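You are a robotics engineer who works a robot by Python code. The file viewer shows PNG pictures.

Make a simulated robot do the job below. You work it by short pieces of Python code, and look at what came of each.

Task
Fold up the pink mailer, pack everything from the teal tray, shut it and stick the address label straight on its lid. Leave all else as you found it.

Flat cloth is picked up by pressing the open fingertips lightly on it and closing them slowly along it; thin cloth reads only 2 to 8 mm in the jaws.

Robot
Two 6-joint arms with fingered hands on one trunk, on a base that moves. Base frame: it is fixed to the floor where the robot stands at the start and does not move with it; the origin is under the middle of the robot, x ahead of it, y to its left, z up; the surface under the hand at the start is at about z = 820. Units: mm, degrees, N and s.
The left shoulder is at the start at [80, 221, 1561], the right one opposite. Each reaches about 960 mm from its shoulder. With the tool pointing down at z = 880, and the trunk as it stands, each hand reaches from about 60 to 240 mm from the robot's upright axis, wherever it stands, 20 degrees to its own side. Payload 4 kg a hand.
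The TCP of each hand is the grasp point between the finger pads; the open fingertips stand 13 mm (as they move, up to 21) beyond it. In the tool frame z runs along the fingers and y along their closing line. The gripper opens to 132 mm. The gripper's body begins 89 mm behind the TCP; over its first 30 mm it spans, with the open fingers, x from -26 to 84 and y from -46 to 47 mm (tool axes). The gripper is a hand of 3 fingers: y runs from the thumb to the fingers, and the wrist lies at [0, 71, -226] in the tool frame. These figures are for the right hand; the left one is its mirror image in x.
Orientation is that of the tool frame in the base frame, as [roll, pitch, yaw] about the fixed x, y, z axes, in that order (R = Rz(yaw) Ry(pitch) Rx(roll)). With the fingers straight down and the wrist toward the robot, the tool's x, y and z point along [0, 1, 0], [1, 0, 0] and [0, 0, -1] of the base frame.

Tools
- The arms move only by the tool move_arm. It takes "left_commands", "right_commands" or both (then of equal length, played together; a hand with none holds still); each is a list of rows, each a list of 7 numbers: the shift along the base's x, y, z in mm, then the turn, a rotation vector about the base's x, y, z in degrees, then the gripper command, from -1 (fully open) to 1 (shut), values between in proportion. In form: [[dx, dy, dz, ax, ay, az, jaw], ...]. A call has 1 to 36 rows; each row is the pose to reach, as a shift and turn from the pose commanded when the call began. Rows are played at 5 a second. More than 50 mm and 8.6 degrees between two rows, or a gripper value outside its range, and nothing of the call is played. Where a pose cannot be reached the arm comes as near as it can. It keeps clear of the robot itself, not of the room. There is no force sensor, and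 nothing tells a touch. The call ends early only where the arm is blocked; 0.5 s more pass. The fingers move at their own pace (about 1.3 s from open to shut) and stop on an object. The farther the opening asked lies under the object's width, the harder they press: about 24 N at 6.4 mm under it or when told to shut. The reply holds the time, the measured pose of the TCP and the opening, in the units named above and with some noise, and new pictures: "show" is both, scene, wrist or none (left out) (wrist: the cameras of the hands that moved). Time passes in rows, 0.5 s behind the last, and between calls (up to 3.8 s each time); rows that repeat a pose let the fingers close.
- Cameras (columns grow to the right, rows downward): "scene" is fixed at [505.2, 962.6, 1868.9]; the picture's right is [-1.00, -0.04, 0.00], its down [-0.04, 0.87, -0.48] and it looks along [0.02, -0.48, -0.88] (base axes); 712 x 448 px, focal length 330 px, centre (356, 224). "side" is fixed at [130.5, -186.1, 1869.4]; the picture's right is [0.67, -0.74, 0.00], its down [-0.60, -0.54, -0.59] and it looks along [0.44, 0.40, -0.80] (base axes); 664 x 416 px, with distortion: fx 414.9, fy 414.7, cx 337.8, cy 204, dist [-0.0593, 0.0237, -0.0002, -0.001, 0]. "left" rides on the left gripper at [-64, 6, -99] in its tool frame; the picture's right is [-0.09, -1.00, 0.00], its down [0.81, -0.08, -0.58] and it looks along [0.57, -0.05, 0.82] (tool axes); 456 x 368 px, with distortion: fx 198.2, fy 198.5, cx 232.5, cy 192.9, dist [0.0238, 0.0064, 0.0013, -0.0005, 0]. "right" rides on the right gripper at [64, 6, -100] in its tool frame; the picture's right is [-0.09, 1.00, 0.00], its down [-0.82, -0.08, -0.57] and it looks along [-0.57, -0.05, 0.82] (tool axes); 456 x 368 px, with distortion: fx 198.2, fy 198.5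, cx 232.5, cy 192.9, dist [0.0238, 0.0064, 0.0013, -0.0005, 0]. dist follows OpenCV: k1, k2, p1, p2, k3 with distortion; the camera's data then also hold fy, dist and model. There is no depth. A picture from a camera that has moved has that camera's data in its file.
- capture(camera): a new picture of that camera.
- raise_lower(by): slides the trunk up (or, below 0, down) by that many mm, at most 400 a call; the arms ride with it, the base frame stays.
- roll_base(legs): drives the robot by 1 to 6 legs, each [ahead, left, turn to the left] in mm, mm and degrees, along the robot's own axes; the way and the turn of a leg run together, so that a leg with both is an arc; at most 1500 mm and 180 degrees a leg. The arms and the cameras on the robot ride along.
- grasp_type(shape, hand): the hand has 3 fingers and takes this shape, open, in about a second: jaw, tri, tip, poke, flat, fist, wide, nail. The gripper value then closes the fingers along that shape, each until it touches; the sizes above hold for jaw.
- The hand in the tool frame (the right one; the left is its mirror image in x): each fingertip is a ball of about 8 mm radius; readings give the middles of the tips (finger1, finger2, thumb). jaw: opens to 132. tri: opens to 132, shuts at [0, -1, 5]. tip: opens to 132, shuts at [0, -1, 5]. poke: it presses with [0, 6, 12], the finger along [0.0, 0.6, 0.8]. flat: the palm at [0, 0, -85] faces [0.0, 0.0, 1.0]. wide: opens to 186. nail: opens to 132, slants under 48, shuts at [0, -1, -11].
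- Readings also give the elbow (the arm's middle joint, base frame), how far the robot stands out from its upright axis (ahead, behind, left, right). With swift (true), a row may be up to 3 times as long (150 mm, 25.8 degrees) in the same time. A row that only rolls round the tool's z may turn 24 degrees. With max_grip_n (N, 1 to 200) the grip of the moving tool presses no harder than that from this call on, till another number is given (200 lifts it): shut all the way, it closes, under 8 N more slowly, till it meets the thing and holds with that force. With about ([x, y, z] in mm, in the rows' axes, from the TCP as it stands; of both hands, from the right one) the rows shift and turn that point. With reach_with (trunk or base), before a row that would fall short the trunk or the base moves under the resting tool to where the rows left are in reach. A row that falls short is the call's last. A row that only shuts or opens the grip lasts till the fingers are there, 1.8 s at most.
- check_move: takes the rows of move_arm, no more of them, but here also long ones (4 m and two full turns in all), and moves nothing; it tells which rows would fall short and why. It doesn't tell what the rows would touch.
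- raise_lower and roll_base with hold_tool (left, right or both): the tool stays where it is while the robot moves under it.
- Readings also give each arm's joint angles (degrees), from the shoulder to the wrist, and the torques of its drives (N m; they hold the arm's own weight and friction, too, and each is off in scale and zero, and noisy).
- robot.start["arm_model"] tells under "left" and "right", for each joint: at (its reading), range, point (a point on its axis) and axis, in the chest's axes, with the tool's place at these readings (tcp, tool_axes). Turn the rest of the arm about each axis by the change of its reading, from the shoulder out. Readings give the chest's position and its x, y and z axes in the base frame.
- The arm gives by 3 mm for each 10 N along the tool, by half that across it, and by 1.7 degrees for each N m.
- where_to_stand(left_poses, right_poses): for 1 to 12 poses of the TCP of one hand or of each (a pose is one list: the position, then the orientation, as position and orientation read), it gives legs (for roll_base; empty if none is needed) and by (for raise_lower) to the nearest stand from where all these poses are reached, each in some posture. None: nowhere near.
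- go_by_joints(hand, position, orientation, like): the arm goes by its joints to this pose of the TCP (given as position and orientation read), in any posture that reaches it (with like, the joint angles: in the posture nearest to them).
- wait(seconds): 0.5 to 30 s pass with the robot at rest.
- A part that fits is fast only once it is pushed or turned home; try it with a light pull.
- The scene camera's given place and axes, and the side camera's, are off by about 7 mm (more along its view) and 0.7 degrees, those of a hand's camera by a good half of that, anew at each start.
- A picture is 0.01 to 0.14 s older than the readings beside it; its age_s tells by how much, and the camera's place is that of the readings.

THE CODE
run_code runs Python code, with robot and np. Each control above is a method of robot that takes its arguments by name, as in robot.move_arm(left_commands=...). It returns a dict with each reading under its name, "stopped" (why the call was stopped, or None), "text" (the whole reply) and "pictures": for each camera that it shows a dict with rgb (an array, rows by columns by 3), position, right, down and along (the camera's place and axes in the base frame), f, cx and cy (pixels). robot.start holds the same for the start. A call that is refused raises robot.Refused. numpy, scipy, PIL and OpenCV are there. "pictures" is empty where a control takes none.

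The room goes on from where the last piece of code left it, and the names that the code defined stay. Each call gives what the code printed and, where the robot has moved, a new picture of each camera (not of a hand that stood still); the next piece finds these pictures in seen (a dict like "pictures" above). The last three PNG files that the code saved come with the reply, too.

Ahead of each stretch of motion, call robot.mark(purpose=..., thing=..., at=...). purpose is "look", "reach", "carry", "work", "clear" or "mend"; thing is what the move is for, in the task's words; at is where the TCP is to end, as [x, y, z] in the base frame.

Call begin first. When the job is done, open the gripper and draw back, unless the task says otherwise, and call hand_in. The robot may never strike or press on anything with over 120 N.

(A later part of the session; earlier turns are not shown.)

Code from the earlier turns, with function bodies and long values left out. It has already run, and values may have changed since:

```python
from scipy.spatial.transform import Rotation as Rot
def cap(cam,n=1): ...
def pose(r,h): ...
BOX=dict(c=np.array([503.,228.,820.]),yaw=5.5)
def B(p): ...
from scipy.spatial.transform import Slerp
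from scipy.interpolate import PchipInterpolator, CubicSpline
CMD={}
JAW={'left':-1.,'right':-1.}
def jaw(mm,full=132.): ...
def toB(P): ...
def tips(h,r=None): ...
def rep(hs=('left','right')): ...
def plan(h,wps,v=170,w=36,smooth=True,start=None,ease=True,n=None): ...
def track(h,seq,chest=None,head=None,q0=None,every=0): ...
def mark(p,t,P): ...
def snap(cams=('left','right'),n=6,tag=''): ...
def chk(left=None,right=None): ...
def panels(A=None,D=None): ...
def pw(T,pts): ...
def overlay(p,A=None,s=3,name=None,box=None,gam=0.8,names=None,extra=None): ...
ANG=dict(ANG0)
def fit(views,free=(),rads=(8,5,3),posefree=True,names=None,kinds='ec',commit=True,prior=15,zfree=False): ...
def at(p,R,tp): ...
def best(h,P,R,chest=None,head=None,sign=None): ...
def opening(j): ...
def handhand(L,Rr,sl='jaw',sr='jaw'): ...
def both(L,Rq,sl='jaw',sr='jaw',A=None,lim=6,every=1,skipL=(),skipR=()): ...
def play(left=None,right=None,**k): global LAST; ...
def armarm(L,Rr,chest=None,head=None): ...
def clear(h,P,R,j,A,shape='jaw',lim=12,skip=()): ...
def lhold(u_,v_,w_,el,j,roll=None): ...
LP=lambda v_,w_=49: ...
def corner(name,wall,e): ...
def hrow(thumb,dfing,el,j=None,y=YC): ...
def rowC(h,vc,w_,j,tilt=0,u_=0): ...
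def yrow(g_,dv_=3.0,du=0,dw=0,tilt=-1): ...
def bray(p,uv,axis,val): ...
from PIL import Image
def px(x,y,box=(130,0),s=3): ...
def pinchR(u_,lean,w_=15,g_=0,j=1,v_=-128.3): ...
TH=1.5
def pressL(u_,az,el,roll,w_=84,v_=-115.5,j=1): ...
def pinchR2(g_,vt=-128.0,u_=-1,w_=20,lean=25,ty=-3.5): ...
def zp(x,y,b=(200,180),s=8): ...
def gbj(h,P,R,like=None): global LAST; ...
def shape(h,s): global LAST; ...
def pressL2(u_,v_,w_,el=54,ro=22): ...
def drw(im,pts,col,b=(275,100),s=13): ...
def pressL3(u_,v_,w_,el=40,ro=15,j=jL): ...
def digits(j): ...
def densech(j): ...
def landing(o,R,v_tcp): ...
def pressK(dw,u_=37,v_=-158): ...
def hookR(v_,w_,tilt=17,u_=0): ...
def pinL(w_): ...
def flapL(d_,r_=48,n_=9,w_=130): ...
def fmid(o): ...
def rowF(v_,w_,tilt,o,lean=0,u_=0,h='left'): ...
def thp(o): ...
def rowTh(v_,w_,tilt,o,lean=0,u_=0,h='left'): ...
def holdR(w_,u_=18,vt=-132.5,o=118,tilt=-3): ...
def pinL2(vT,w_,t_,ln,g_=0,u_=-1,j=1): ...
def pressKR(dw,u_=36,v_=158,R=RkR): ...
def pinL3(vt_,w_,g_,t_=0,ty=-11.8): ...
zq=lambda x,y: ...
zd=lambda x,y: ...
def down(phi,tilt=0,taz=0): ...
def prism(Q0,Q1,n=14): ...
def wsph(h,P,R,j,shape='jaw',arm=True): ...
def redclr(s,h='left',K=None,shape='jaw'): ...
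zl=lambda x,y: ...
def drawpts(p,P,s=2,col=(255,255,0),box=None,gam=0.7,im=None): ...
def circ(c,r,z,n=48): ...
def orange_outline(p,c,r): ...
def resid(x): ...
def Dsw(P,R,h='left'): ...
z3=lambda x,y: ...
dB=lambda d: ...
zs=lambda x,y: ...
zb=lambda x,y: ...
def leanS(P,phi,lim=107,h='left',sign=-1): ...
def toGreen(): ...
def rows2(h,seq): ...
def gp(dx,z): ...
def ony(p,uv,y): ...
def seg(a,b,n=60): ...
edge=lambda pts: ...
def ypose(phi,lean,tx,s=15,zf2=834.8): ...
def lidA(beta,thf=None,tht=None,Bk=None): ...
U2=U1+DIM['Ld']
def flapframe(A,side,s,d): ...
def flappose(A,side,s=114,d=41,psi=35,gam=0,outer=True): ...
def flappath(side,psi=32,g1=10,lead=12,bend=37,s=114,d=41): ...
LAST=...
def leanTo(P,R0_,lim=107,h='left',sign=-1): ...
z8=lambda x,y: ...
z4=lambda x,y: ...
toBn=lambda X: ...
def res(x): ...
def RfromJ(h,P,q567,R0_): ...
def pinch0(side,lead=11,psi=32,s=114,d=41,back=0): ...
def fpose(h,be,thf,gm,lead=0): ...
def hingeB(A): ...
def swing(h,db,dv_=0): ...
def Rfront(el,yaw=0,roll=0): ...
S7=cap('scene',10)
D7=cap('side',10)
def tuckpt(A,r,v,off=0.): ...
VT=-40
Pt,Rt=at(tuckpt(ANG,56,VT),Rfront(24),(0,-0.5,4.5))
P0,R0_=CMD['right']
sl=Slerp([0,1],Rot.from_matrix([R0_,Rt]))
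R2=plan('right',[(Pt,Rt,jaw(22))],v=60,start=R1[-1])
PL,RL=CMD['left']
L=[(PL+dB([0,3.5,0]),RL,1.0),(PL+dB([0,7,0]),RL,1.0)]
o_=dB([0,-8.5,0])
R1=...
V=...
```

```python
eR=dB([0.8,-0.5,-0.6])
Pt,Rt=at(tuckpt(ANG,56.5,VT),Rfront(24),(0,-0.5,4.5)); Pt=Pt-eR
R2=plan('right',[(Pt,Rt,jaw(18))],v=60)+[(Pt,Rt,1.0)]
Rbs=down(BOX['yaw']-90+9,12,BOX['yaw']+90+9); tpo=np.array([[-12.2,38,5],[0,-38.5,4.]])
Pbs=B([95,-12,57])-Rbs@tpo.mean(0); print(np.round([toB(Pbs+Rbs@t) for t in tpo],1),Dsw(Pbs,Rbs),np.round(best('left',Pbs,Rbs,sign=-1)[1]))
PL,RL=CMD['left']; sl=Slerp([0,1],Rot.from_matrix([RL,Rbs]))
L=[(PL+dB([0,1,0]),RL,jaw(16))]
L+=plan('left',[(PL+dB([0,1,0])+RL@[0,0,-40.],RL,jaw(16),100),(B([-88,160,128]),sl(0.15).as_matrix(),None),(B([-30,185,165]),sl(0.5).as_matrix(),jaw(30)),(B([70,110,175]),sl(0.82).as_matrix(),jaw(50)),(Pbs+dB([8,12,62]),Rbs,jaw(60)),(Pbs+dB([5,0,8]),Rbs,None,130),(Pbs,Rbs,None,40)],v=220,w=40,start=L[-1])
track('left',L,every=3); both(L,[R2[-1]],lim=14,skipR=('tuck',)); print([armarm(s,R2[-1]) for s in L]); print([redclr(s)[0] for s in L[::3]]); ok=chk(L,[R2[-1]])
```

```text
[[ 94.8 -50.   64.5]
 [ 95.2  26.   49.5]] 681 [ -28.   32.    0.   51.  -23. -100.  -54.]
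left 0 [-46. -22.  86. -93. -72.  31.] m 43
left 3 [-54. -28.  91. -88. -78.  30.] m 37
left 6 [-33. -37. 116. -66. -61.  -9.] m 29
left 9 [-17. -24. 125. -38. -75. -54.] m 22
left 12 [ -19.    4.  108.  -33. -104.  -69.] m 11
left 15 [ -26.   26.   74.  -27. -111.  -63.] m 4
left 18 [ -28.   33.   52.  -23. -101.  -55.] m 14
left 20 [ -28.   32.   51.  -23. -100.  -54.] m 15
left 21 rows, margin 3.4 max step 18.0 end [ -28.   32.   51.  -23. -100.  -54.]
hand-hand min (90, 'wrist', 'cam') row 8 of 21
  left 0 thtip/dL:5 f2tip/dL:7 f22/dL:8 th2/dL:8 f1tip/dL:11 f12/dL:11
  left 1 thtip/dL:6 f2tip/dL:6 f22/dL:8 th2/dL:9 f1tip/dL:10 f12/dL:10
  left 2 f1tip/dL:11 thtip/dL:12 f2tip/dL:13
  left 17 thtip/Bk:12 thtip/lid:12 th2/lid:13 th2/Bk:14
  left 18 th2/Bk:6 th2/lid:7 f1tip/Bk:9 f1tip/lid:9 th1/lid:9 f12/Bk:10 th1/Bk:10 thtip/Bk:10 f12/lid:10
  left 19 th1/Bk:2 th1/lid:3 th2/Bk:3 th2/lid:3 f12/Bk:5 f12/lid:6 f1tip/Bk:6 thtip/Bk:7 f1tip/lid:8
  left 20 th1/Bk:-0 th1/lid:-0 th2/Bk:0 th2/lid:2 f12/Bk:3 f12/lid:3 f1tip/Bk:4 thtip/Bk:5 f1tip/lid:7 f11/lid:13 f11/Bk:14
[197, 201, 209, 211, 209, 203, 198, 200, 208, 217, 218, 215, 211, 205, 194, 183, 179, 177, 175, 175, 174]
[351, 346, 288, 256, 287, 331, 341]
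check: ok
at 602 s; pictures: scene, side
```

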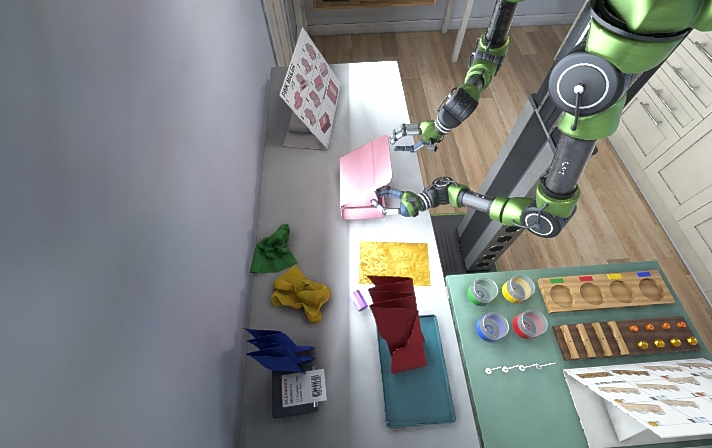

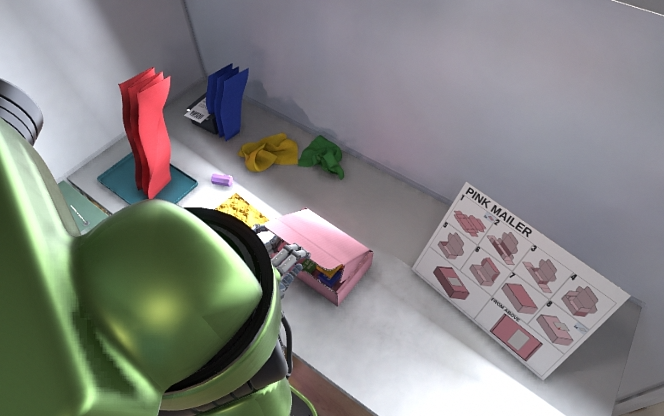

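```python
Rbs=down(BOX['yaw']-90+6.5,12,BOX['yaw']+90+6.5); Pbs=B([97,-12,59])-Rbs@tpo.mean(0); sl=Slerp([0,1],Rot.from_matrix([RL,Rbs]))
L=[(PL+dB([0,1,0]),RL,jaw(16))]
L+=plan('left',[(PL+dB([0,1,0])+RL@[0,0,-40.],RL,jaw(16),100),(B([-88,160,128]),sl(0.15).as_matrix(),None),(B([-30,185,165]),sl(0.5).as_matrix(),jaw(30)),(B([70,110,170]),sl(0.8).as_matrix(),jaw(50)),(Pbs+dB([8,14,58]),sl(0.97).as_matrix(),jaw(60)),(Pbs+dB([5,0,8]),Rbs,None,130),(Pbs,Rbs,None,40)],v=220,w=40,start=L[-1])
print(clear('left',*L[-1],ANG,lim=8))
mark('reach','tuck of the lid',Pt)
if play(None,R2,max_grip_n=9):
    rep(('right',))
    if LAST['right_opening']<5 and chk(L):
        mark('reach','back of the mailer, to steady it',Pbs); play(L); rep()
        V=snap(('left','right','scene','side'),6)
        fit([V['left'],V['right'],V['side'],V['scene']],free=('lid','tuck','Bk'),rads=(6,4,3))
        Image.fromarray(np.hstack([overlay(V['left'],ANG,2),overlay(V['right'],ANG,2)])).save('a.png')
        Image.fromarray(overlay(V['side'],ANG,8,box=(250,195,390,320))).save('b.png')
```

```text
f12/Bk:3 f12/lid:4 f1tip/Bk:4 th1/Bk:4 th2/Bk:4 th1/lid:4 th2/lid:5 f1tip/lid:6
t 605.3 stopped None chest [46.3, 200.1, 1491.9]
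right tcpB [-84.9 -40.9 200.5] err [ 0.3 -1.4 -0.8] [ 0.1  0.3 -0.5] open 3.3 jaw
   tips tool [[11.9, 4.9, 4.9], [-11.8, 6.3, 3.7], [0.1, -11.5, 2.9]] 
   tips box [[-78.4, -29.1, 203.0], [-79.1, -52.8, 204.7], [-87.0, -40.8, 188.8]]
   q [-52.5, -25.3, 0.0, 128.9, -20.5, -87.7, 51.7] tau [-1.07, 1.78, 0.88, 8.46, -0.81, 0.28, 0.04]
check: ok
t 610.1 stopped None chest [48.1, 199.9, 1492.1]
left tcpB [103.4 -10.9  61. ] err [ 0.4 -0.3 -2.5] [ 0.3 -0.   0.1] open 59.7 jaw
   tips tool [[-12.1, 37.7, 4.8], [12.6, 38.6, 5.4], [0.5, -39.5, 4.3]] 
   tips box [[95.7, -50.0, 63.9], [120.4, -48.1, 63.6], [99.6, 26.7, 48.8]]
   q [-28.5, 31.7, 0.0, 52.2, -23.4, -99.6, -56.5] tau [-0.91, 17.84, -1.24, 6.68, -0.34, -0.22, -0.21]
right tcpB [-85.  -41.4 201. ] err [ 0.3 -1.9 -0.3] [ 0.1  0.3 -0.5] open 3.5 jaw
   tips tool [[11.9, 4.9, 4.9], [-11.8, 6.3, 3.7], [-0.1, -9.8, 3.0]] 
   tips box [[-78.4, -29.6, 203.5], [-79.1, -53.3, 205.2], [-86.3, -41.5, 190.8]]
   q [-52.8, -25.4, 0.0, 129.1, -20.6, -87.9, 52.0] tau [-1.1, 1.75, 0.32, 7.22, -0.59, 0.07, 0.13]
fit n [5, 70, 82, 35] med 0.30 c [520.31 236.75 822.  ] yaw 4.34 {'lid': 47.3, 'tuck': 4.8, 'Bk': 91.8}
at 610 s; pictures: scene, right, left, side, a.png, b.png
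```

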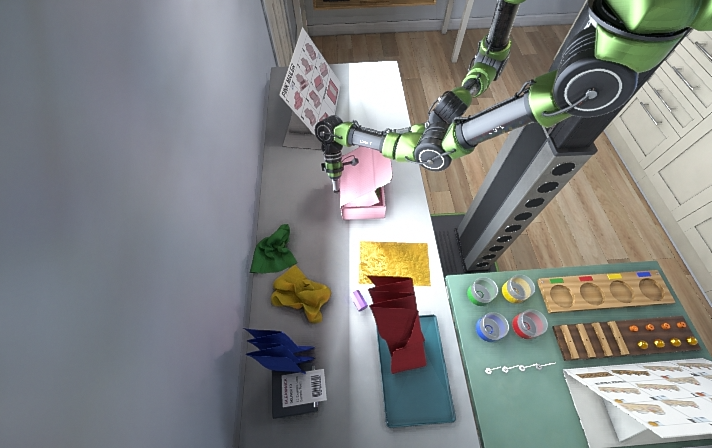

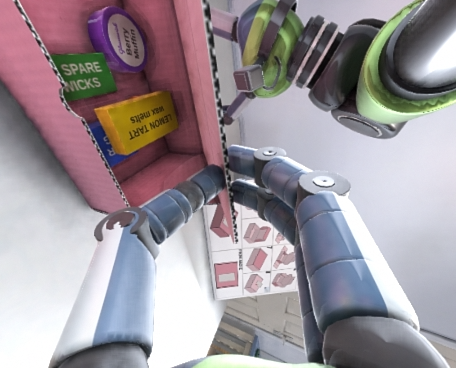

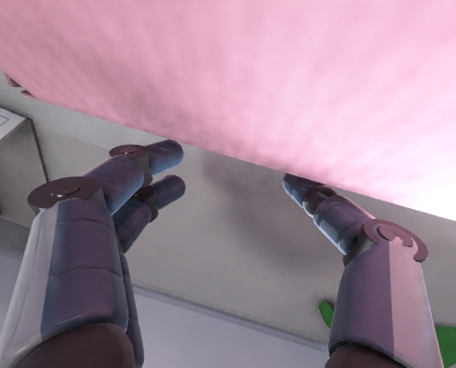

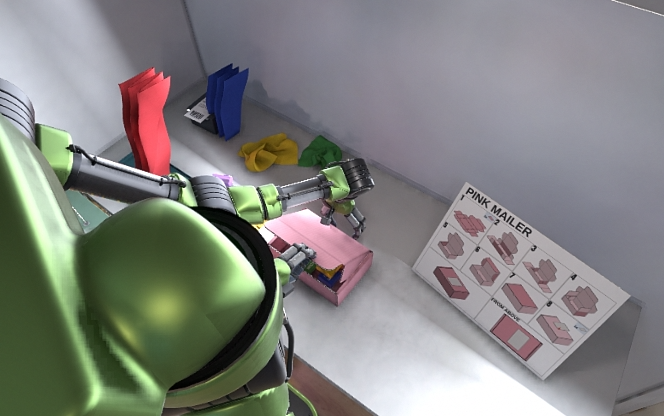

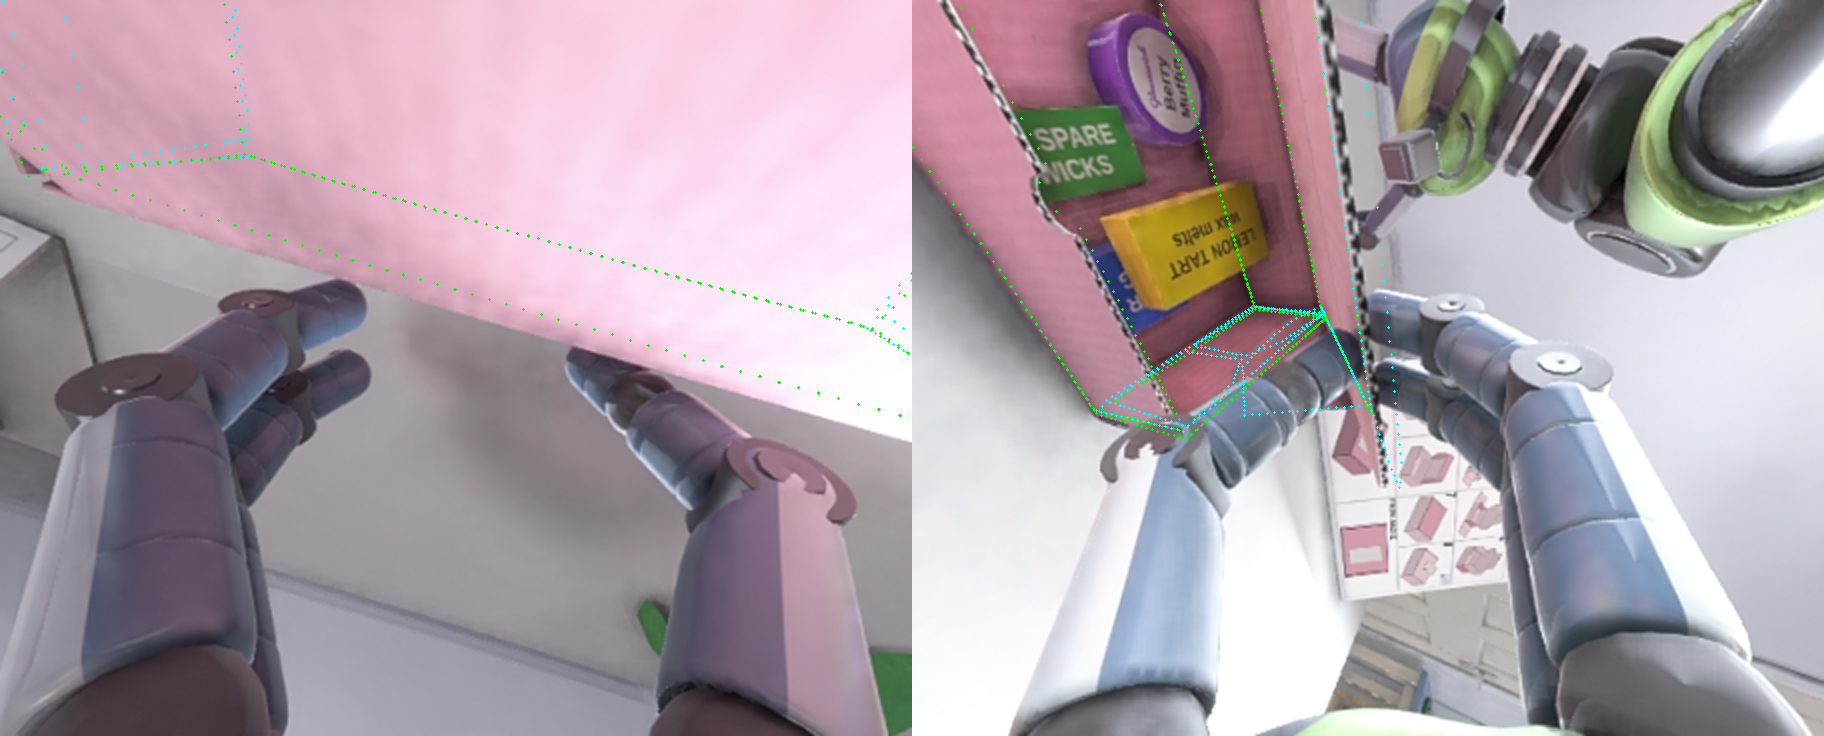

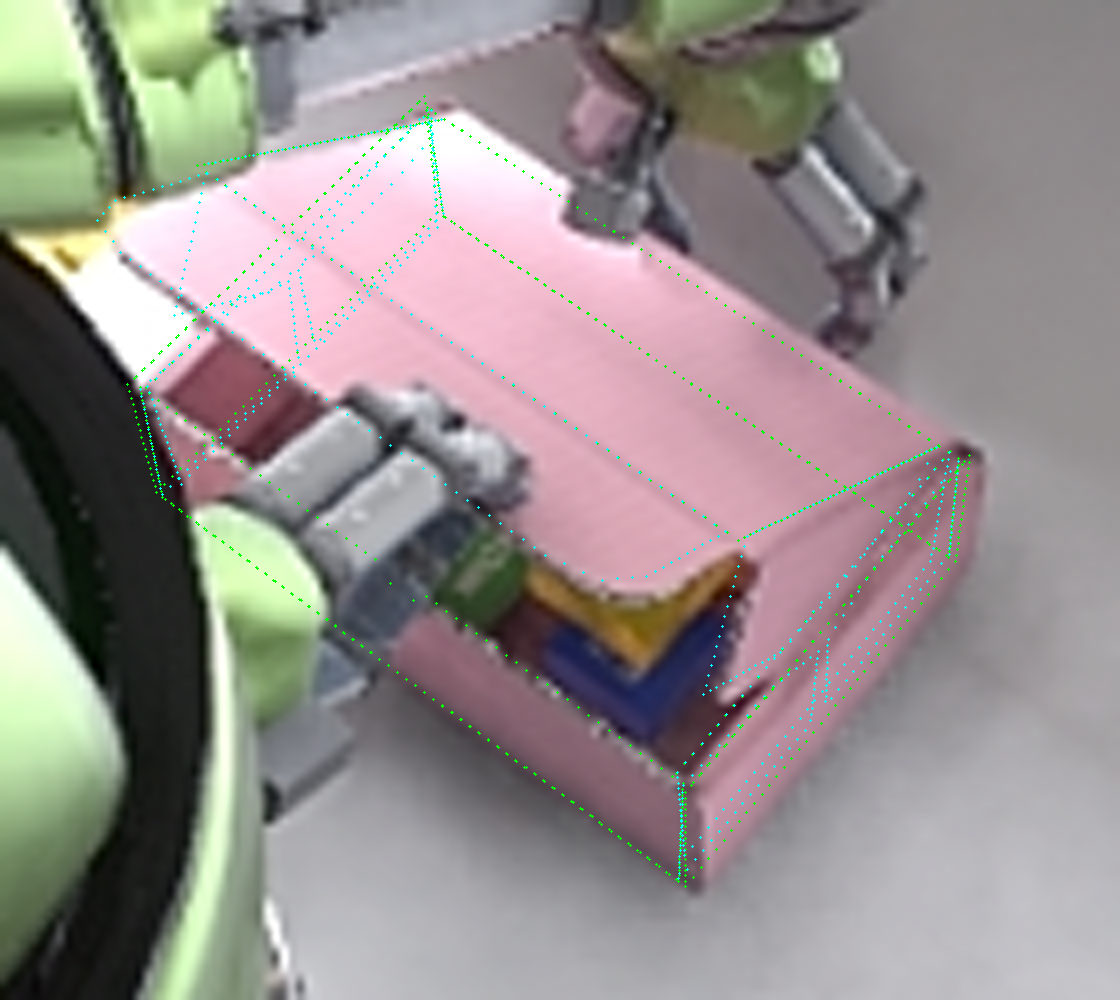

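```python
BOX.update(c=np.array([518.3,234.0,822.]),yaw=4.7); ANG.update(Bk=86,lid=180-86-38.1,tuck=3.5)
fit([V['right'],V['side'],V['scene']],free=('lid','tuck'),rads=(3,2.5))
Image.fromarray(np.hstack([overlay(V['left'],ANG,2),overlay(V['right'],ANG,2)])).save('a.png')
T=panels(ANG)['tuck'][0]; print([np.round((toB(t)-[0,0,TH]-T[:3,3])@T[:3,:3]-[U2,0,0],1) for t in tips('right')])
def ftip(o): return np.array([0,8+o/2,5.0])
def tuckrow(be,tht,el,o,r):
    A=lidA(be,87.5,tht); P,R=at(tuckpt(A,r,VT,off=8.3),Rfront(el),ftip(o)); return (P-eR,R,jaw(o) if o>0.1 else 1.0),A
b0=180-ANG['Bk']-ANG['lid']; t0=ANG['tuck']
KEY=np.array([[0,b0,t0,24,0],[1,38,25,21,0],[2,37.5,48,19,0],[3,36.5,66,22,24],[4,34.5,86,29,42],[5,32,101,34,50],[5.6,30,109,35,52],[6.4,25,109,35,52],[7.2,20.5,105,35,52]])
fk=PchipInterpolator(KEY[:,0],KEY[:,1:]); r0=55.0
def tk(t):
    be,tht,el,o=fk(t); rot=(tht-t0)+(b0-be)+(el-24); return tuckrow(be,tht,el,o,r0-9*np.radians(rot))
for t in (0,1,2,2.5,3,3.5,4,4.5,5,5.6,6.4,7.2):
    s,A=tk(t); print(t,np.round(toB(s[0]+s[1]@ftip(opening(s[2]))),1),'tip',np.round(tuckpt(A,67.7,0),1),clear('right',s[0]+eR,*s[1:],A,lim=9))
print(np.round(tk(0)[0][0]-CMD['right'][0],1))
```

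```text
fit n [67, 91, 28] med 0.31 c [517.21 233.65 822.  ] yaw 4.82 {'lid': 55.0, 'tuck': 5.7}
[array([ 56.7, -29.3,  -6.6]), array([ 58.2, -53. ,  -7.7]), array([ 56.3, -41.2,   8.3])]
0 [-75.3 -39.5 205.2] tip [-89.7   0.  204.6] f1tip/tuck:-1 f2tip/tuck:-1 thtip/tuck:-0 f22/tuck:0 f12/tuck:0 th2/tuck:3
1 [-84.8 -39.5 186.1] tip [-100.8    0.   180.9] f1tip/tuck:-1 f2tip/tuck:-1 thtip/tuck:-0 th2/tuck:1 f12/tuck:2 f22/tuck:2
2 [-86.4 -39.5 164.5] tip [-102.5    0.   152.3] th2/tuck:-4 thtip/tuck:-3 f2tip/tuck:-1 f1tip/tuck:-1 f12/tuck:3 f22/tuck:3
2.5 [-84.8 -39.5 155.9] tip [-100.3    0.   140.5] f1tip/tuck:-1 f2tip/tuck:-1 th2/tuck:1 thtip/tuck:3 f12/tuck:4 f22/tuck:4
3 [-82.2 -39.5 147.9] tip [-96.7   0.  129.2] f1tip/tuck:-1 f2tip/tuck:-1 f12/tuck:4 f22/tuck:4
3.5 [-78.2 -39.5 139.3] tip [-90.6   0.  116.5] f2tip/tuck:-1 f1tip/tuck:-1 f12/tuck:4 f22/tuck:4
4 [-73.7 -39.5 131.8] tip [-83.1   0.  105.1] f1tip/tuck:-1 f2tip/tuck:-1 f12/tuck:4 f22/tuck:4
4.5 [-69.9 -39.5 126.2] tip [-76.    0.   96.5] f1tip/tuck:-1 f2tip/tuck:-1 f12/tuck:4 f22/tuck:4
5 [-66.6 -39.5 121.2] tip [-68.9   0.   89.3] f1tip/tuck:-1 f2tip/tuck:-1 f12/tuck:4 f22/tuck:4
5.6 [-63.1 -39.5 115.1] tip [-60.3   0.   81.5] f1tip/tuck:-1 f2tip/tuck:-1 f12/tuck:3 f22/tuck:3
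6.4 [-66.  -39.5 103.2] tip [-60.4   0.   69.1] f1tip/tuck:-1 f2tip/tuck:-1 f12/tuck:3 f22/tuck:3
7.2 [-70.2 -39.5  92.4] tip [-64.3   0.   58.3] f1tip/tuck:-1 f2tip/tuck:-1 f12/tuck:3 f22/tuck:3
[ 1.  -0.2 -1.4]
at 610 s; pictures: a.png
```

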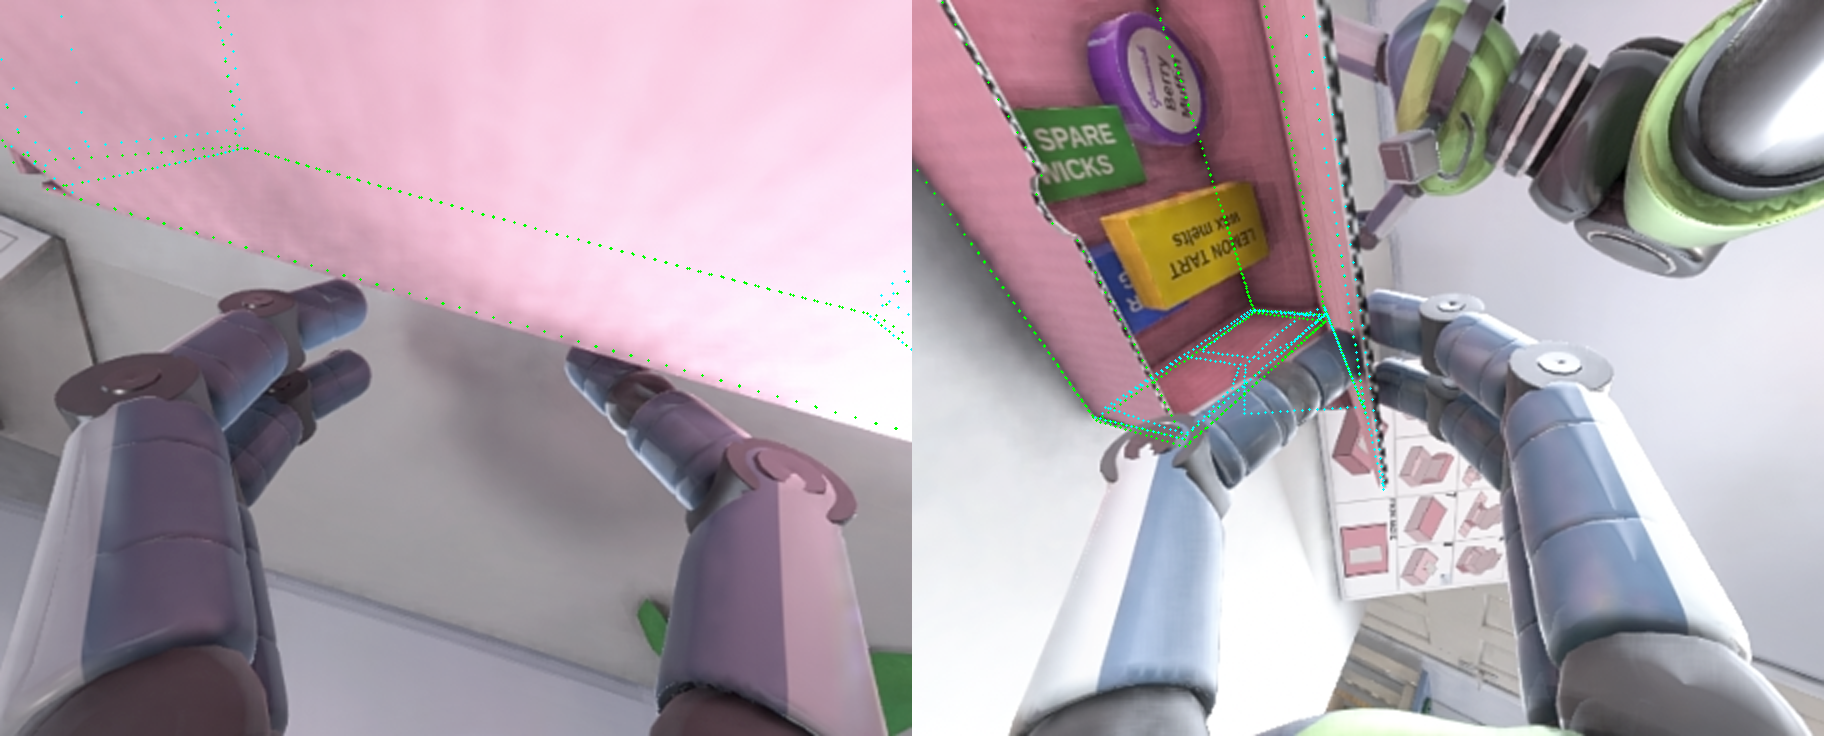

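```python
r0=57.2
KEY=np.array([[0,b0,t0,24,0],[1,38.8,28,19,0],[2,38.3,53,15,0],[3,37,68,20,24],[4,35,86,28,42],[5,32.5,101,34,50],[5.6,31,109,35,52],[6.4,25,109,35,52],[7.2,20.5,105,35,52]])
fk=PchipInterpolator(KEY[:,0],KEY[:,1:])
ts=np.r_[0.15,0.45,0.8,1.15,1.5,1.8,2.0,2.25,2.5,2.75,3,3.25,3.5,3.8,4.1,4.4,4.7,5,5.3,5.5,5.6]
Rr=[tk(t)[0] for t in ts]; print([round(opening(s[2])) for s in Rr],np.round(Rr[0][0]-CMD['right'][0],1))
track('right',Rr); print(min(armarm(CMD['left'],s) for s in Rr),min(handhand(CMD['left']+(JAW['left'],),s) for s in Rr))
if chk(None,Rr):
    mark('work','tuck of the lid',Rr[-1][0]); play(None,Rr,max_grip_n=12); rep()
    ANG.update(tk(5.6)[1]); V=snap(('left','right','scene','side'),6)
    Image.fromarray(overlay(V['right'],ANG,3)).save('a.png')
    Image.fromarray(overlay(V['side'],ANG,8,box=(250,195,390,320))).save('b.png')
    Image.fromarray(overlay(V['scene'],ANG,10,box=(325,125,410,230))).save('c.png')
```

```text
[0, 0, 0, 0, 0, 0, 0, 3, 9, 17, 24, 29, 34, 39, 43, 46, 48, 50, 51, 52, 52] [-2.5 -0.5 -2.9]
right 21 rows, margin 19.2 max step 2.8 end [-47. -22. 113. -11. -81.  48.]
177 (88, 'cam', 'f1tip')
check: ok
t 614.8 stopped None chest [48.2, 199.8, 1492.1]
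left tcpB [104.4  -9.6  60. ] err [ 0.3  0.5 -3.5] [ 0.3 -0.   0.1] open 60.4 jaw
   tips tool [[-12.1, 37.7, 4.8], [12.6, 38.6, 5.4], [0.5, -39.5, 4.3]] 
   tips box [[96.7, -48.6, 62.9], [121.4, -46.7, 62.6], [100.5, 28.1, 47.8]]
   q [-28.4, 31.6, 0.0, 52.3, -23.4, -99.6, -56.6] tau [-1.68, 18.08, -1.47, 6.49, -0.14, -0.27, -0.21]
right tcpB [-84.  -40.5  90.5] err [ 2.4 -1.   0.2] [ 0.1  0.1 -0.1] open 52.6 jaw
   tips tool [[12.3, 34.8, 5.2], [-11.8, 33.9, 5.6], [-0.1, -35.4, 4.0]] 
   tips box [[-59.7, -28.3, 116.0], [-60.0, -52.4, 115.0], [-101.1, -40.5, 59.2]]
   q [-46.6, -22.5, 0.0, 113.6, -11.2, -81.0, 48.4] tau [-0.39, 2.16, 0.94, 6.84, -0.03, 0.1, -0.05]
at 615 s; pictures: scene, right, side, a.png, b.png, c.png
```

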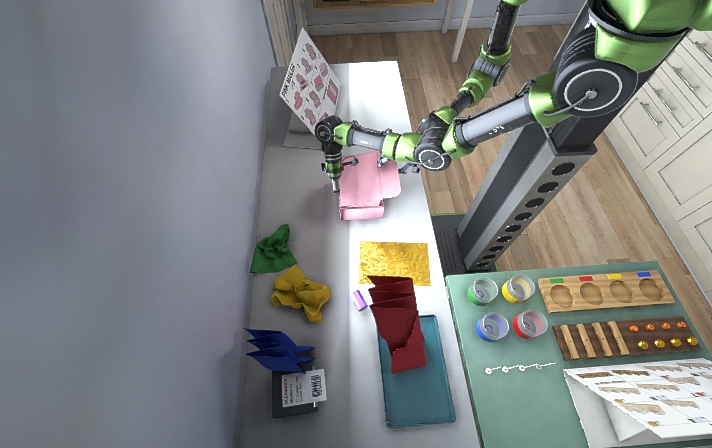

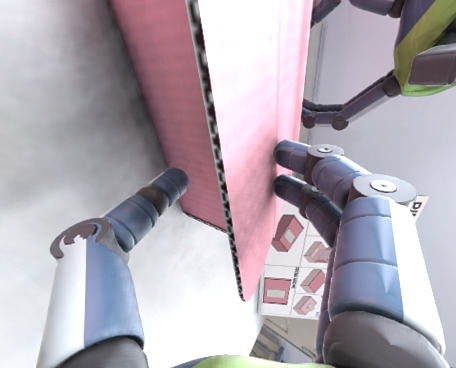

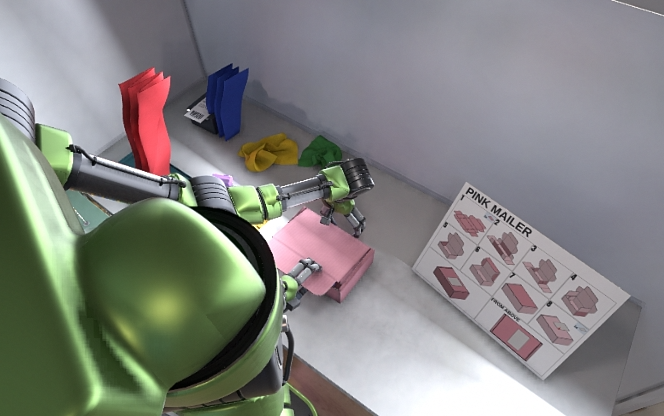

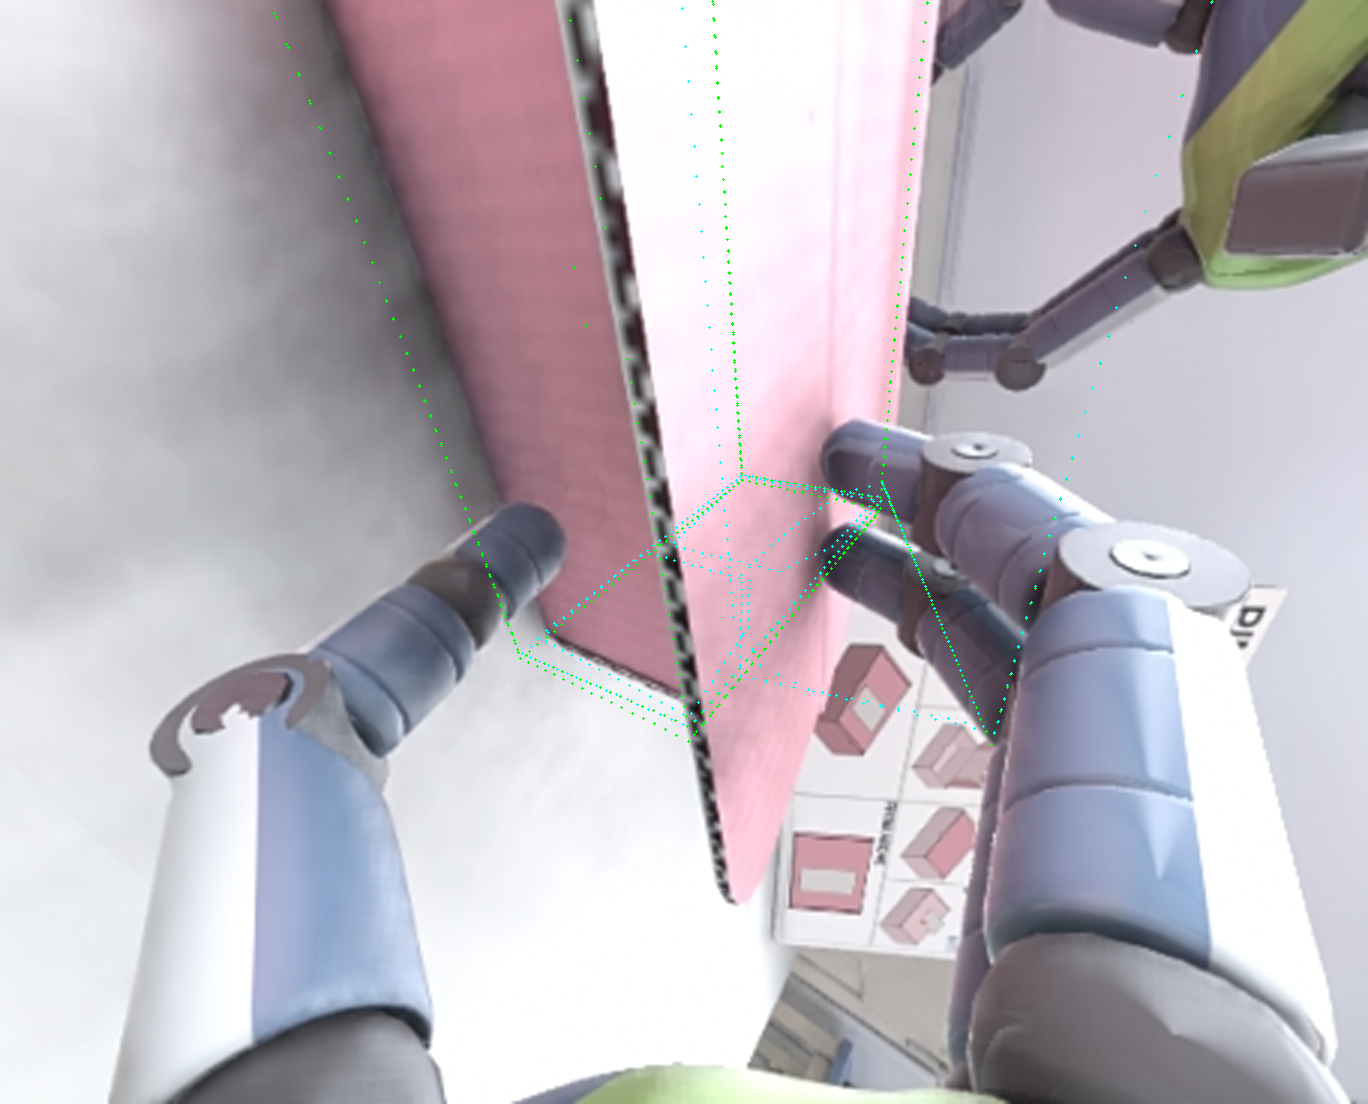

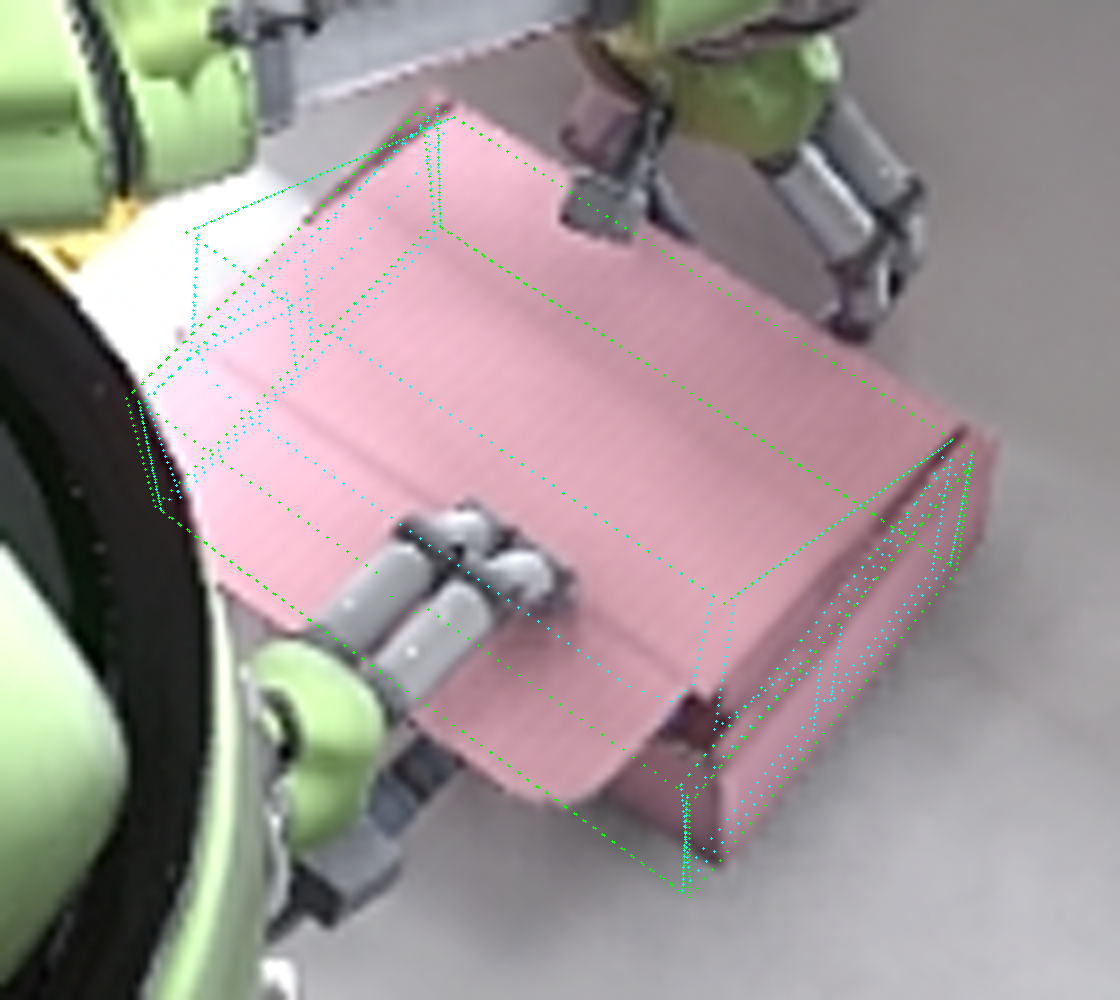

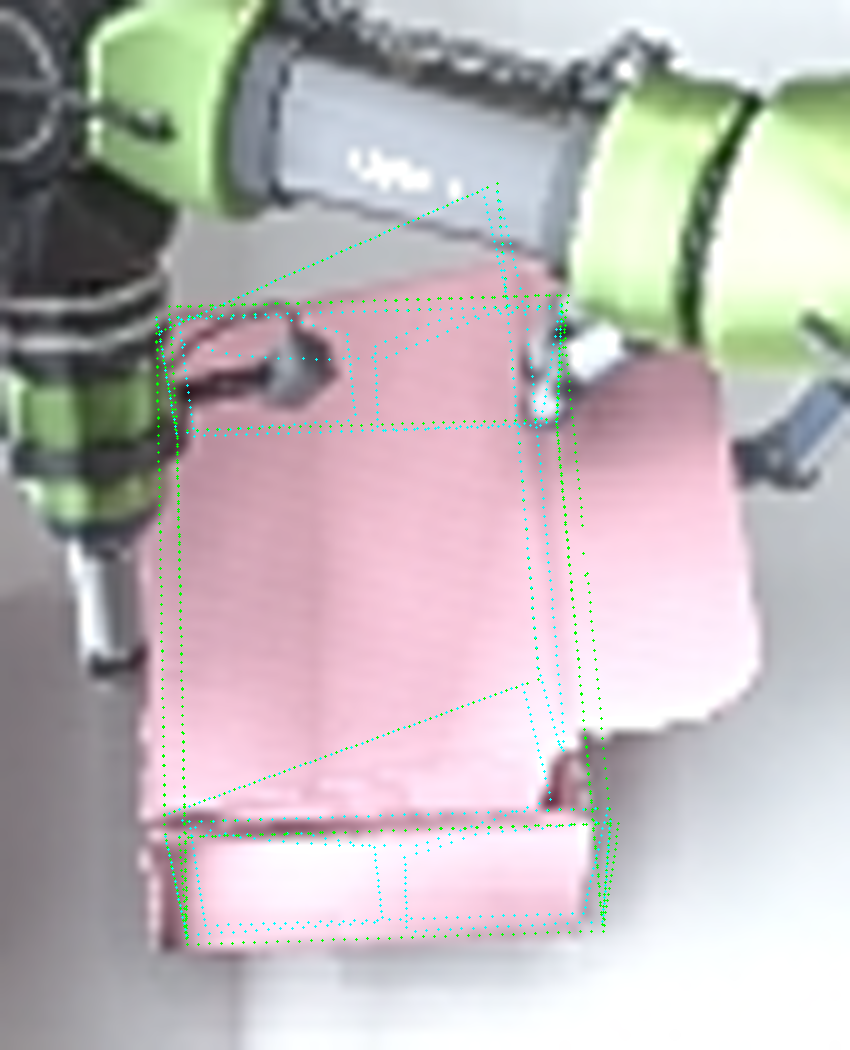

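```python
BOX.update(c=np.array([526.5,234.5,822.]),yaw=4.5); ANG.update(Bk=86,lid=180-86-13,tuck=18)
fit([V['right'],V['side'],V['scene'],V['left']],free=('lid','tuck'),rads=(10,6,4,3))
print(180-ANG['Bk']-ANG['lid'])
Image.fromarray(np.hstack([overlay(V['left'],ANG,2),overlay(V['right'],ANG,2)])).save('a.png')
Image.fromarray(overlay(V['side'],ANG,8,box=(250,195,390,320))).save('b.png')
Image.fromarray(overlay(V['scene'],ANG,10,box=(325,125,410,230))).save('c.png')
T=panels(ANG)['tuck'][0]; print([np.round((toB(t)-[0,0,TH]-T[:3,3])@T[:3,:3]-[U2,0,0],1) for t in tips('right')],[np.round(toB(t),1) for t in tips('left')])
```

```text
fit n [29, 73, 48, 4] med 0.25 c [523.02 231.59 822.  ] yaw 6.17 {'lid': 80.3, 'tuck': 6.3}
13.653838054286709
[array([  4.6, -24.2,  -6.8]), array([  5.2, -48.3,  -5.7]), array([ 38.6, -35.5,  54.8])] [array([ 90. , -48.2,  62.9]), array([114.7, -46.9,  62.6]), array([95.6, 28.4, 47.8])]
at 615 s; pictures: a.png, b.png, c.png
```

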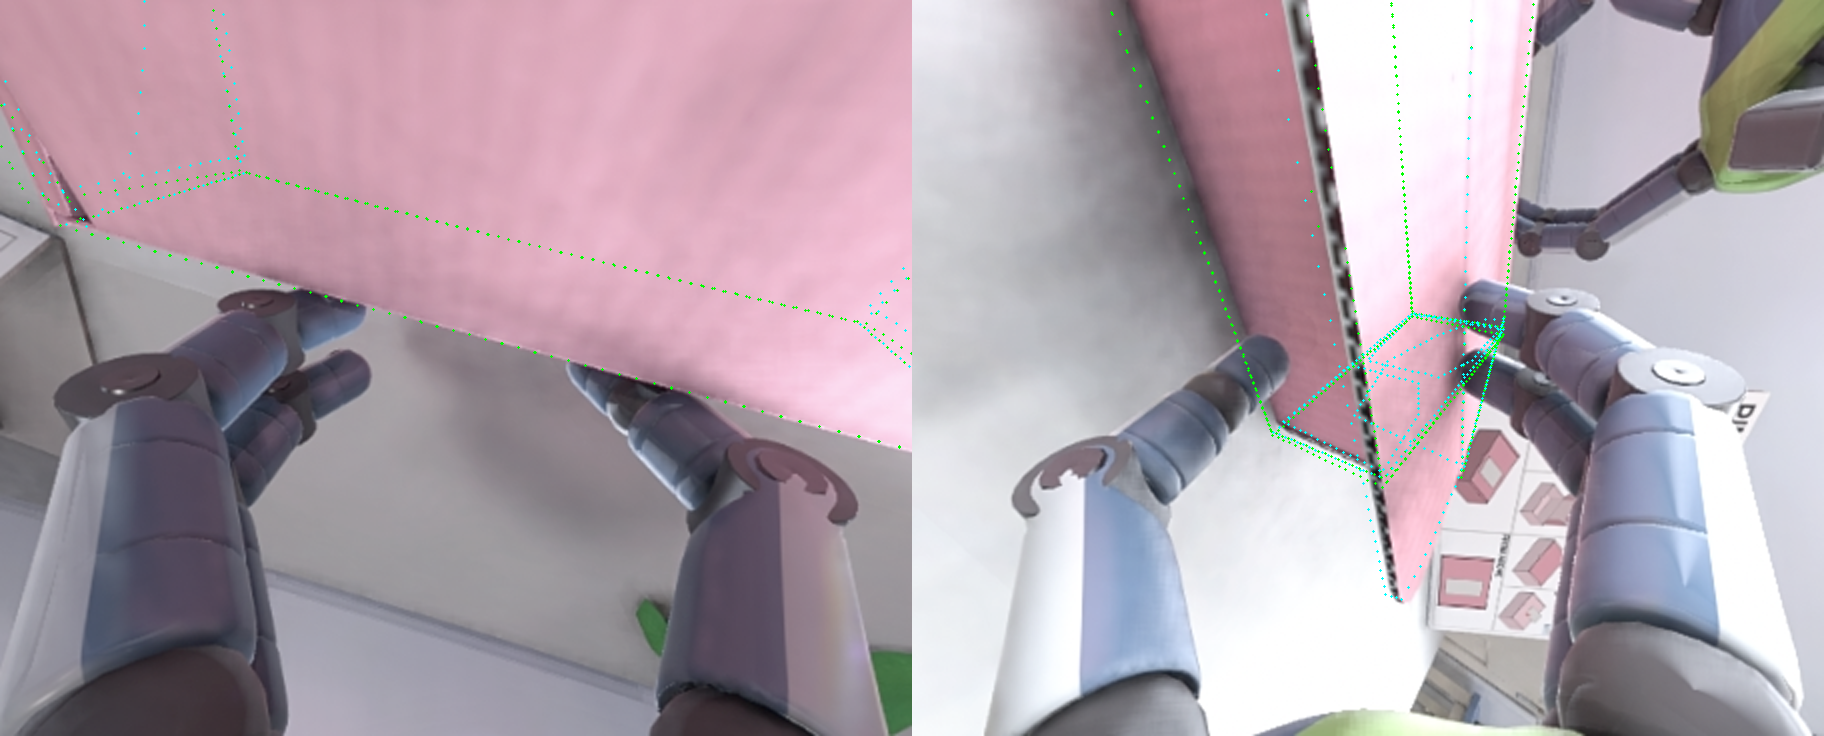

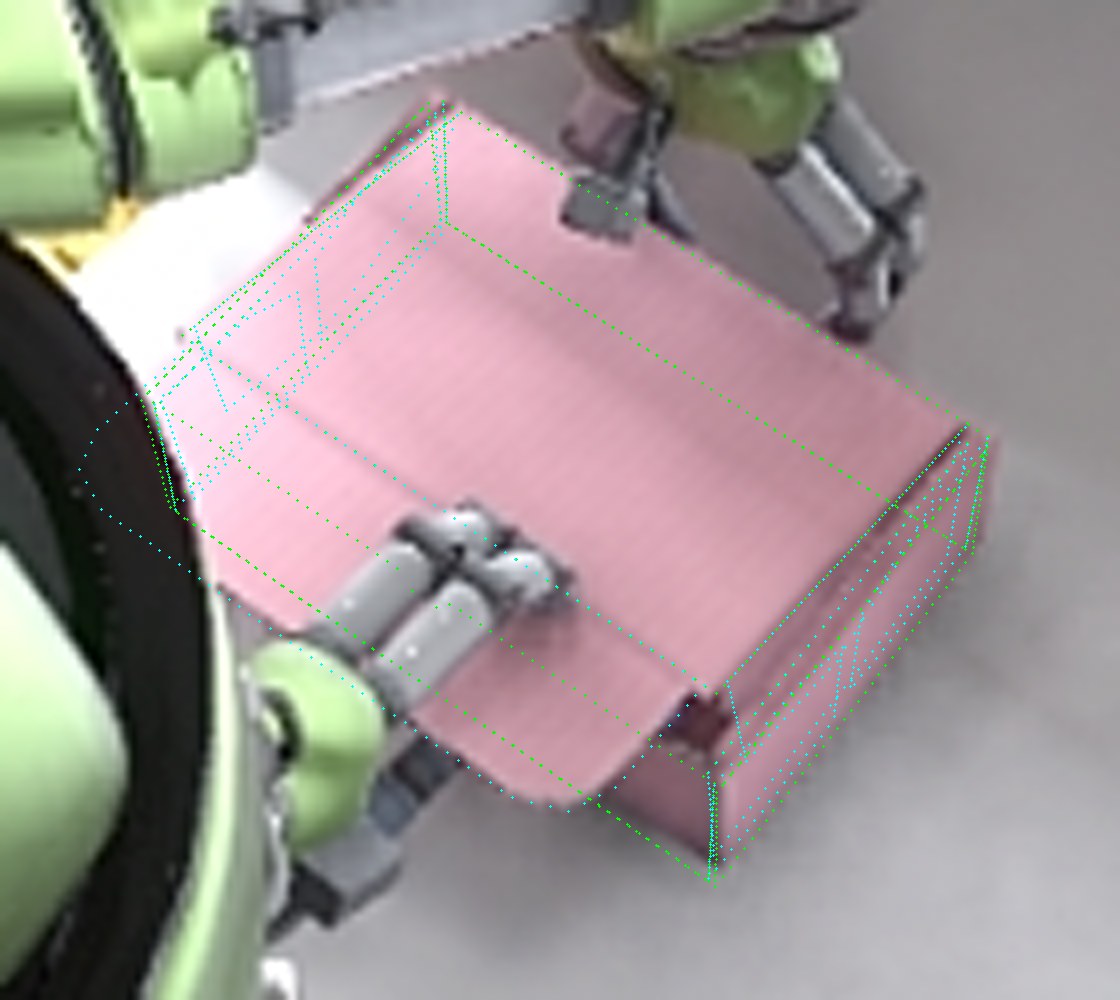

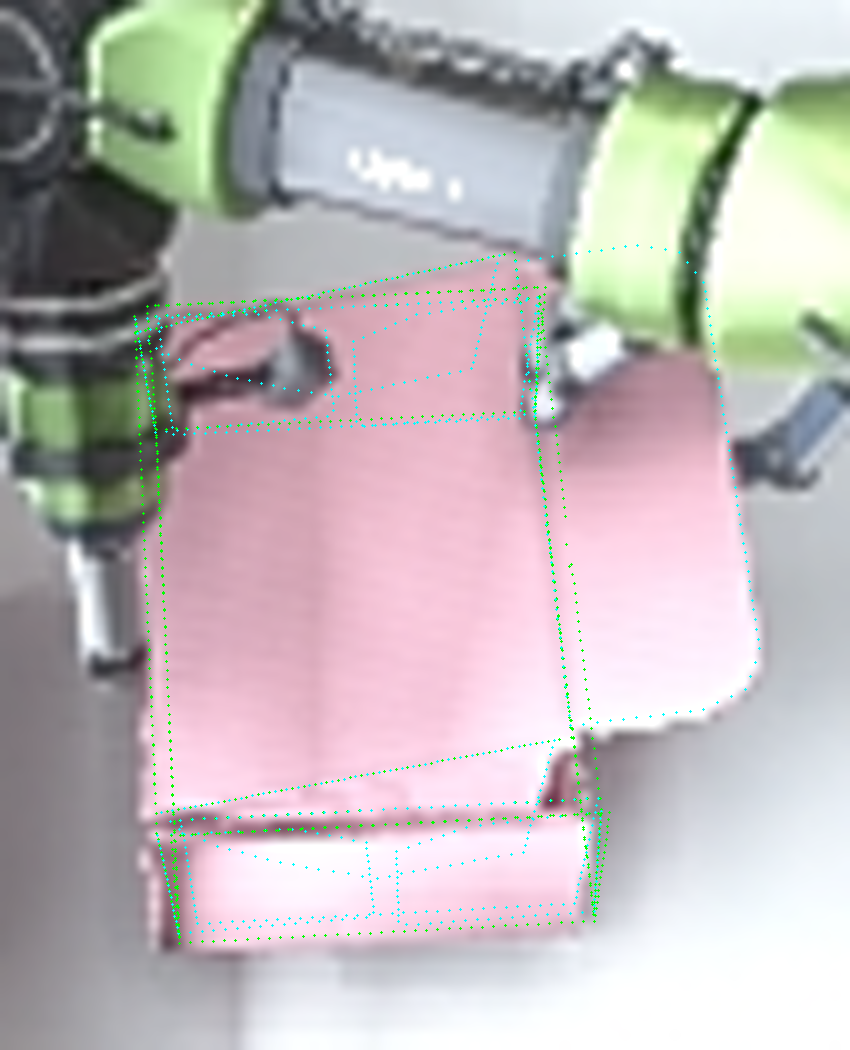

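```python
BOX.update(c=np.array([528,233,822.]),yaw=5.8); ANG.update(Bk=90,lid=180-90-13.2,tuck=4,F=92)
fit([V['right'],V['side'],V['scene'],V['left']],free=('lid','tuck'),rads=(6,4,3))
print(180-ANG['Bk']-ANG['lid'])
Image.fromarray(np.hstack([overlay(V['left'],ANG,2),overlay(V['right'],ANG,2)])).save('a.png')
Image.fromarray(overlay(V['side'],ANG,8,box=(250,195,390,320))).save('b.png')
Image.fromarray(overlay(V['scene'],ANG,10,box=(325,125,410,230))).save('c.png')
T=panels(ANG)['tuck'][0]; print([np.round((toB(t)-[0,0,TH]-T[:3,3])@T[:3,:3]-[U2,0,0],1) for t in tips('right')],[np.round(toB(t),1) for t in tips('left')])
print(clear('left',*pose(LAST,'left'),JAW['left'],ANG,lim=8))
```

```text
fit n [44, 80, 52, 6] med 0.22 c [528.11 232.95 822.  ] yaw 5.77 {'lid': 76.6, 'tuck': 2.4}
13.384590287246695
[array([  4.9, -25.5,  -7. ]), array([  5.3, -49.6,  -5.9]), array([ 34.9, -37.1,  56.6])] [array([ 85.1, -48.4,  62.9]), array([109.8, -46.9,  62.6]), array([90.1, 28.2, 47.8])]
f12/Bk:-2 f1tip/Bk:-1 f12/lid:-1 th1/Bk:-0 th1/lid:0 th2/Bk:0 th2/lid:3 thtip/Bk:3 f1tip/lid:6
at 615 s; pictures: a.png, b.png, c.png
```

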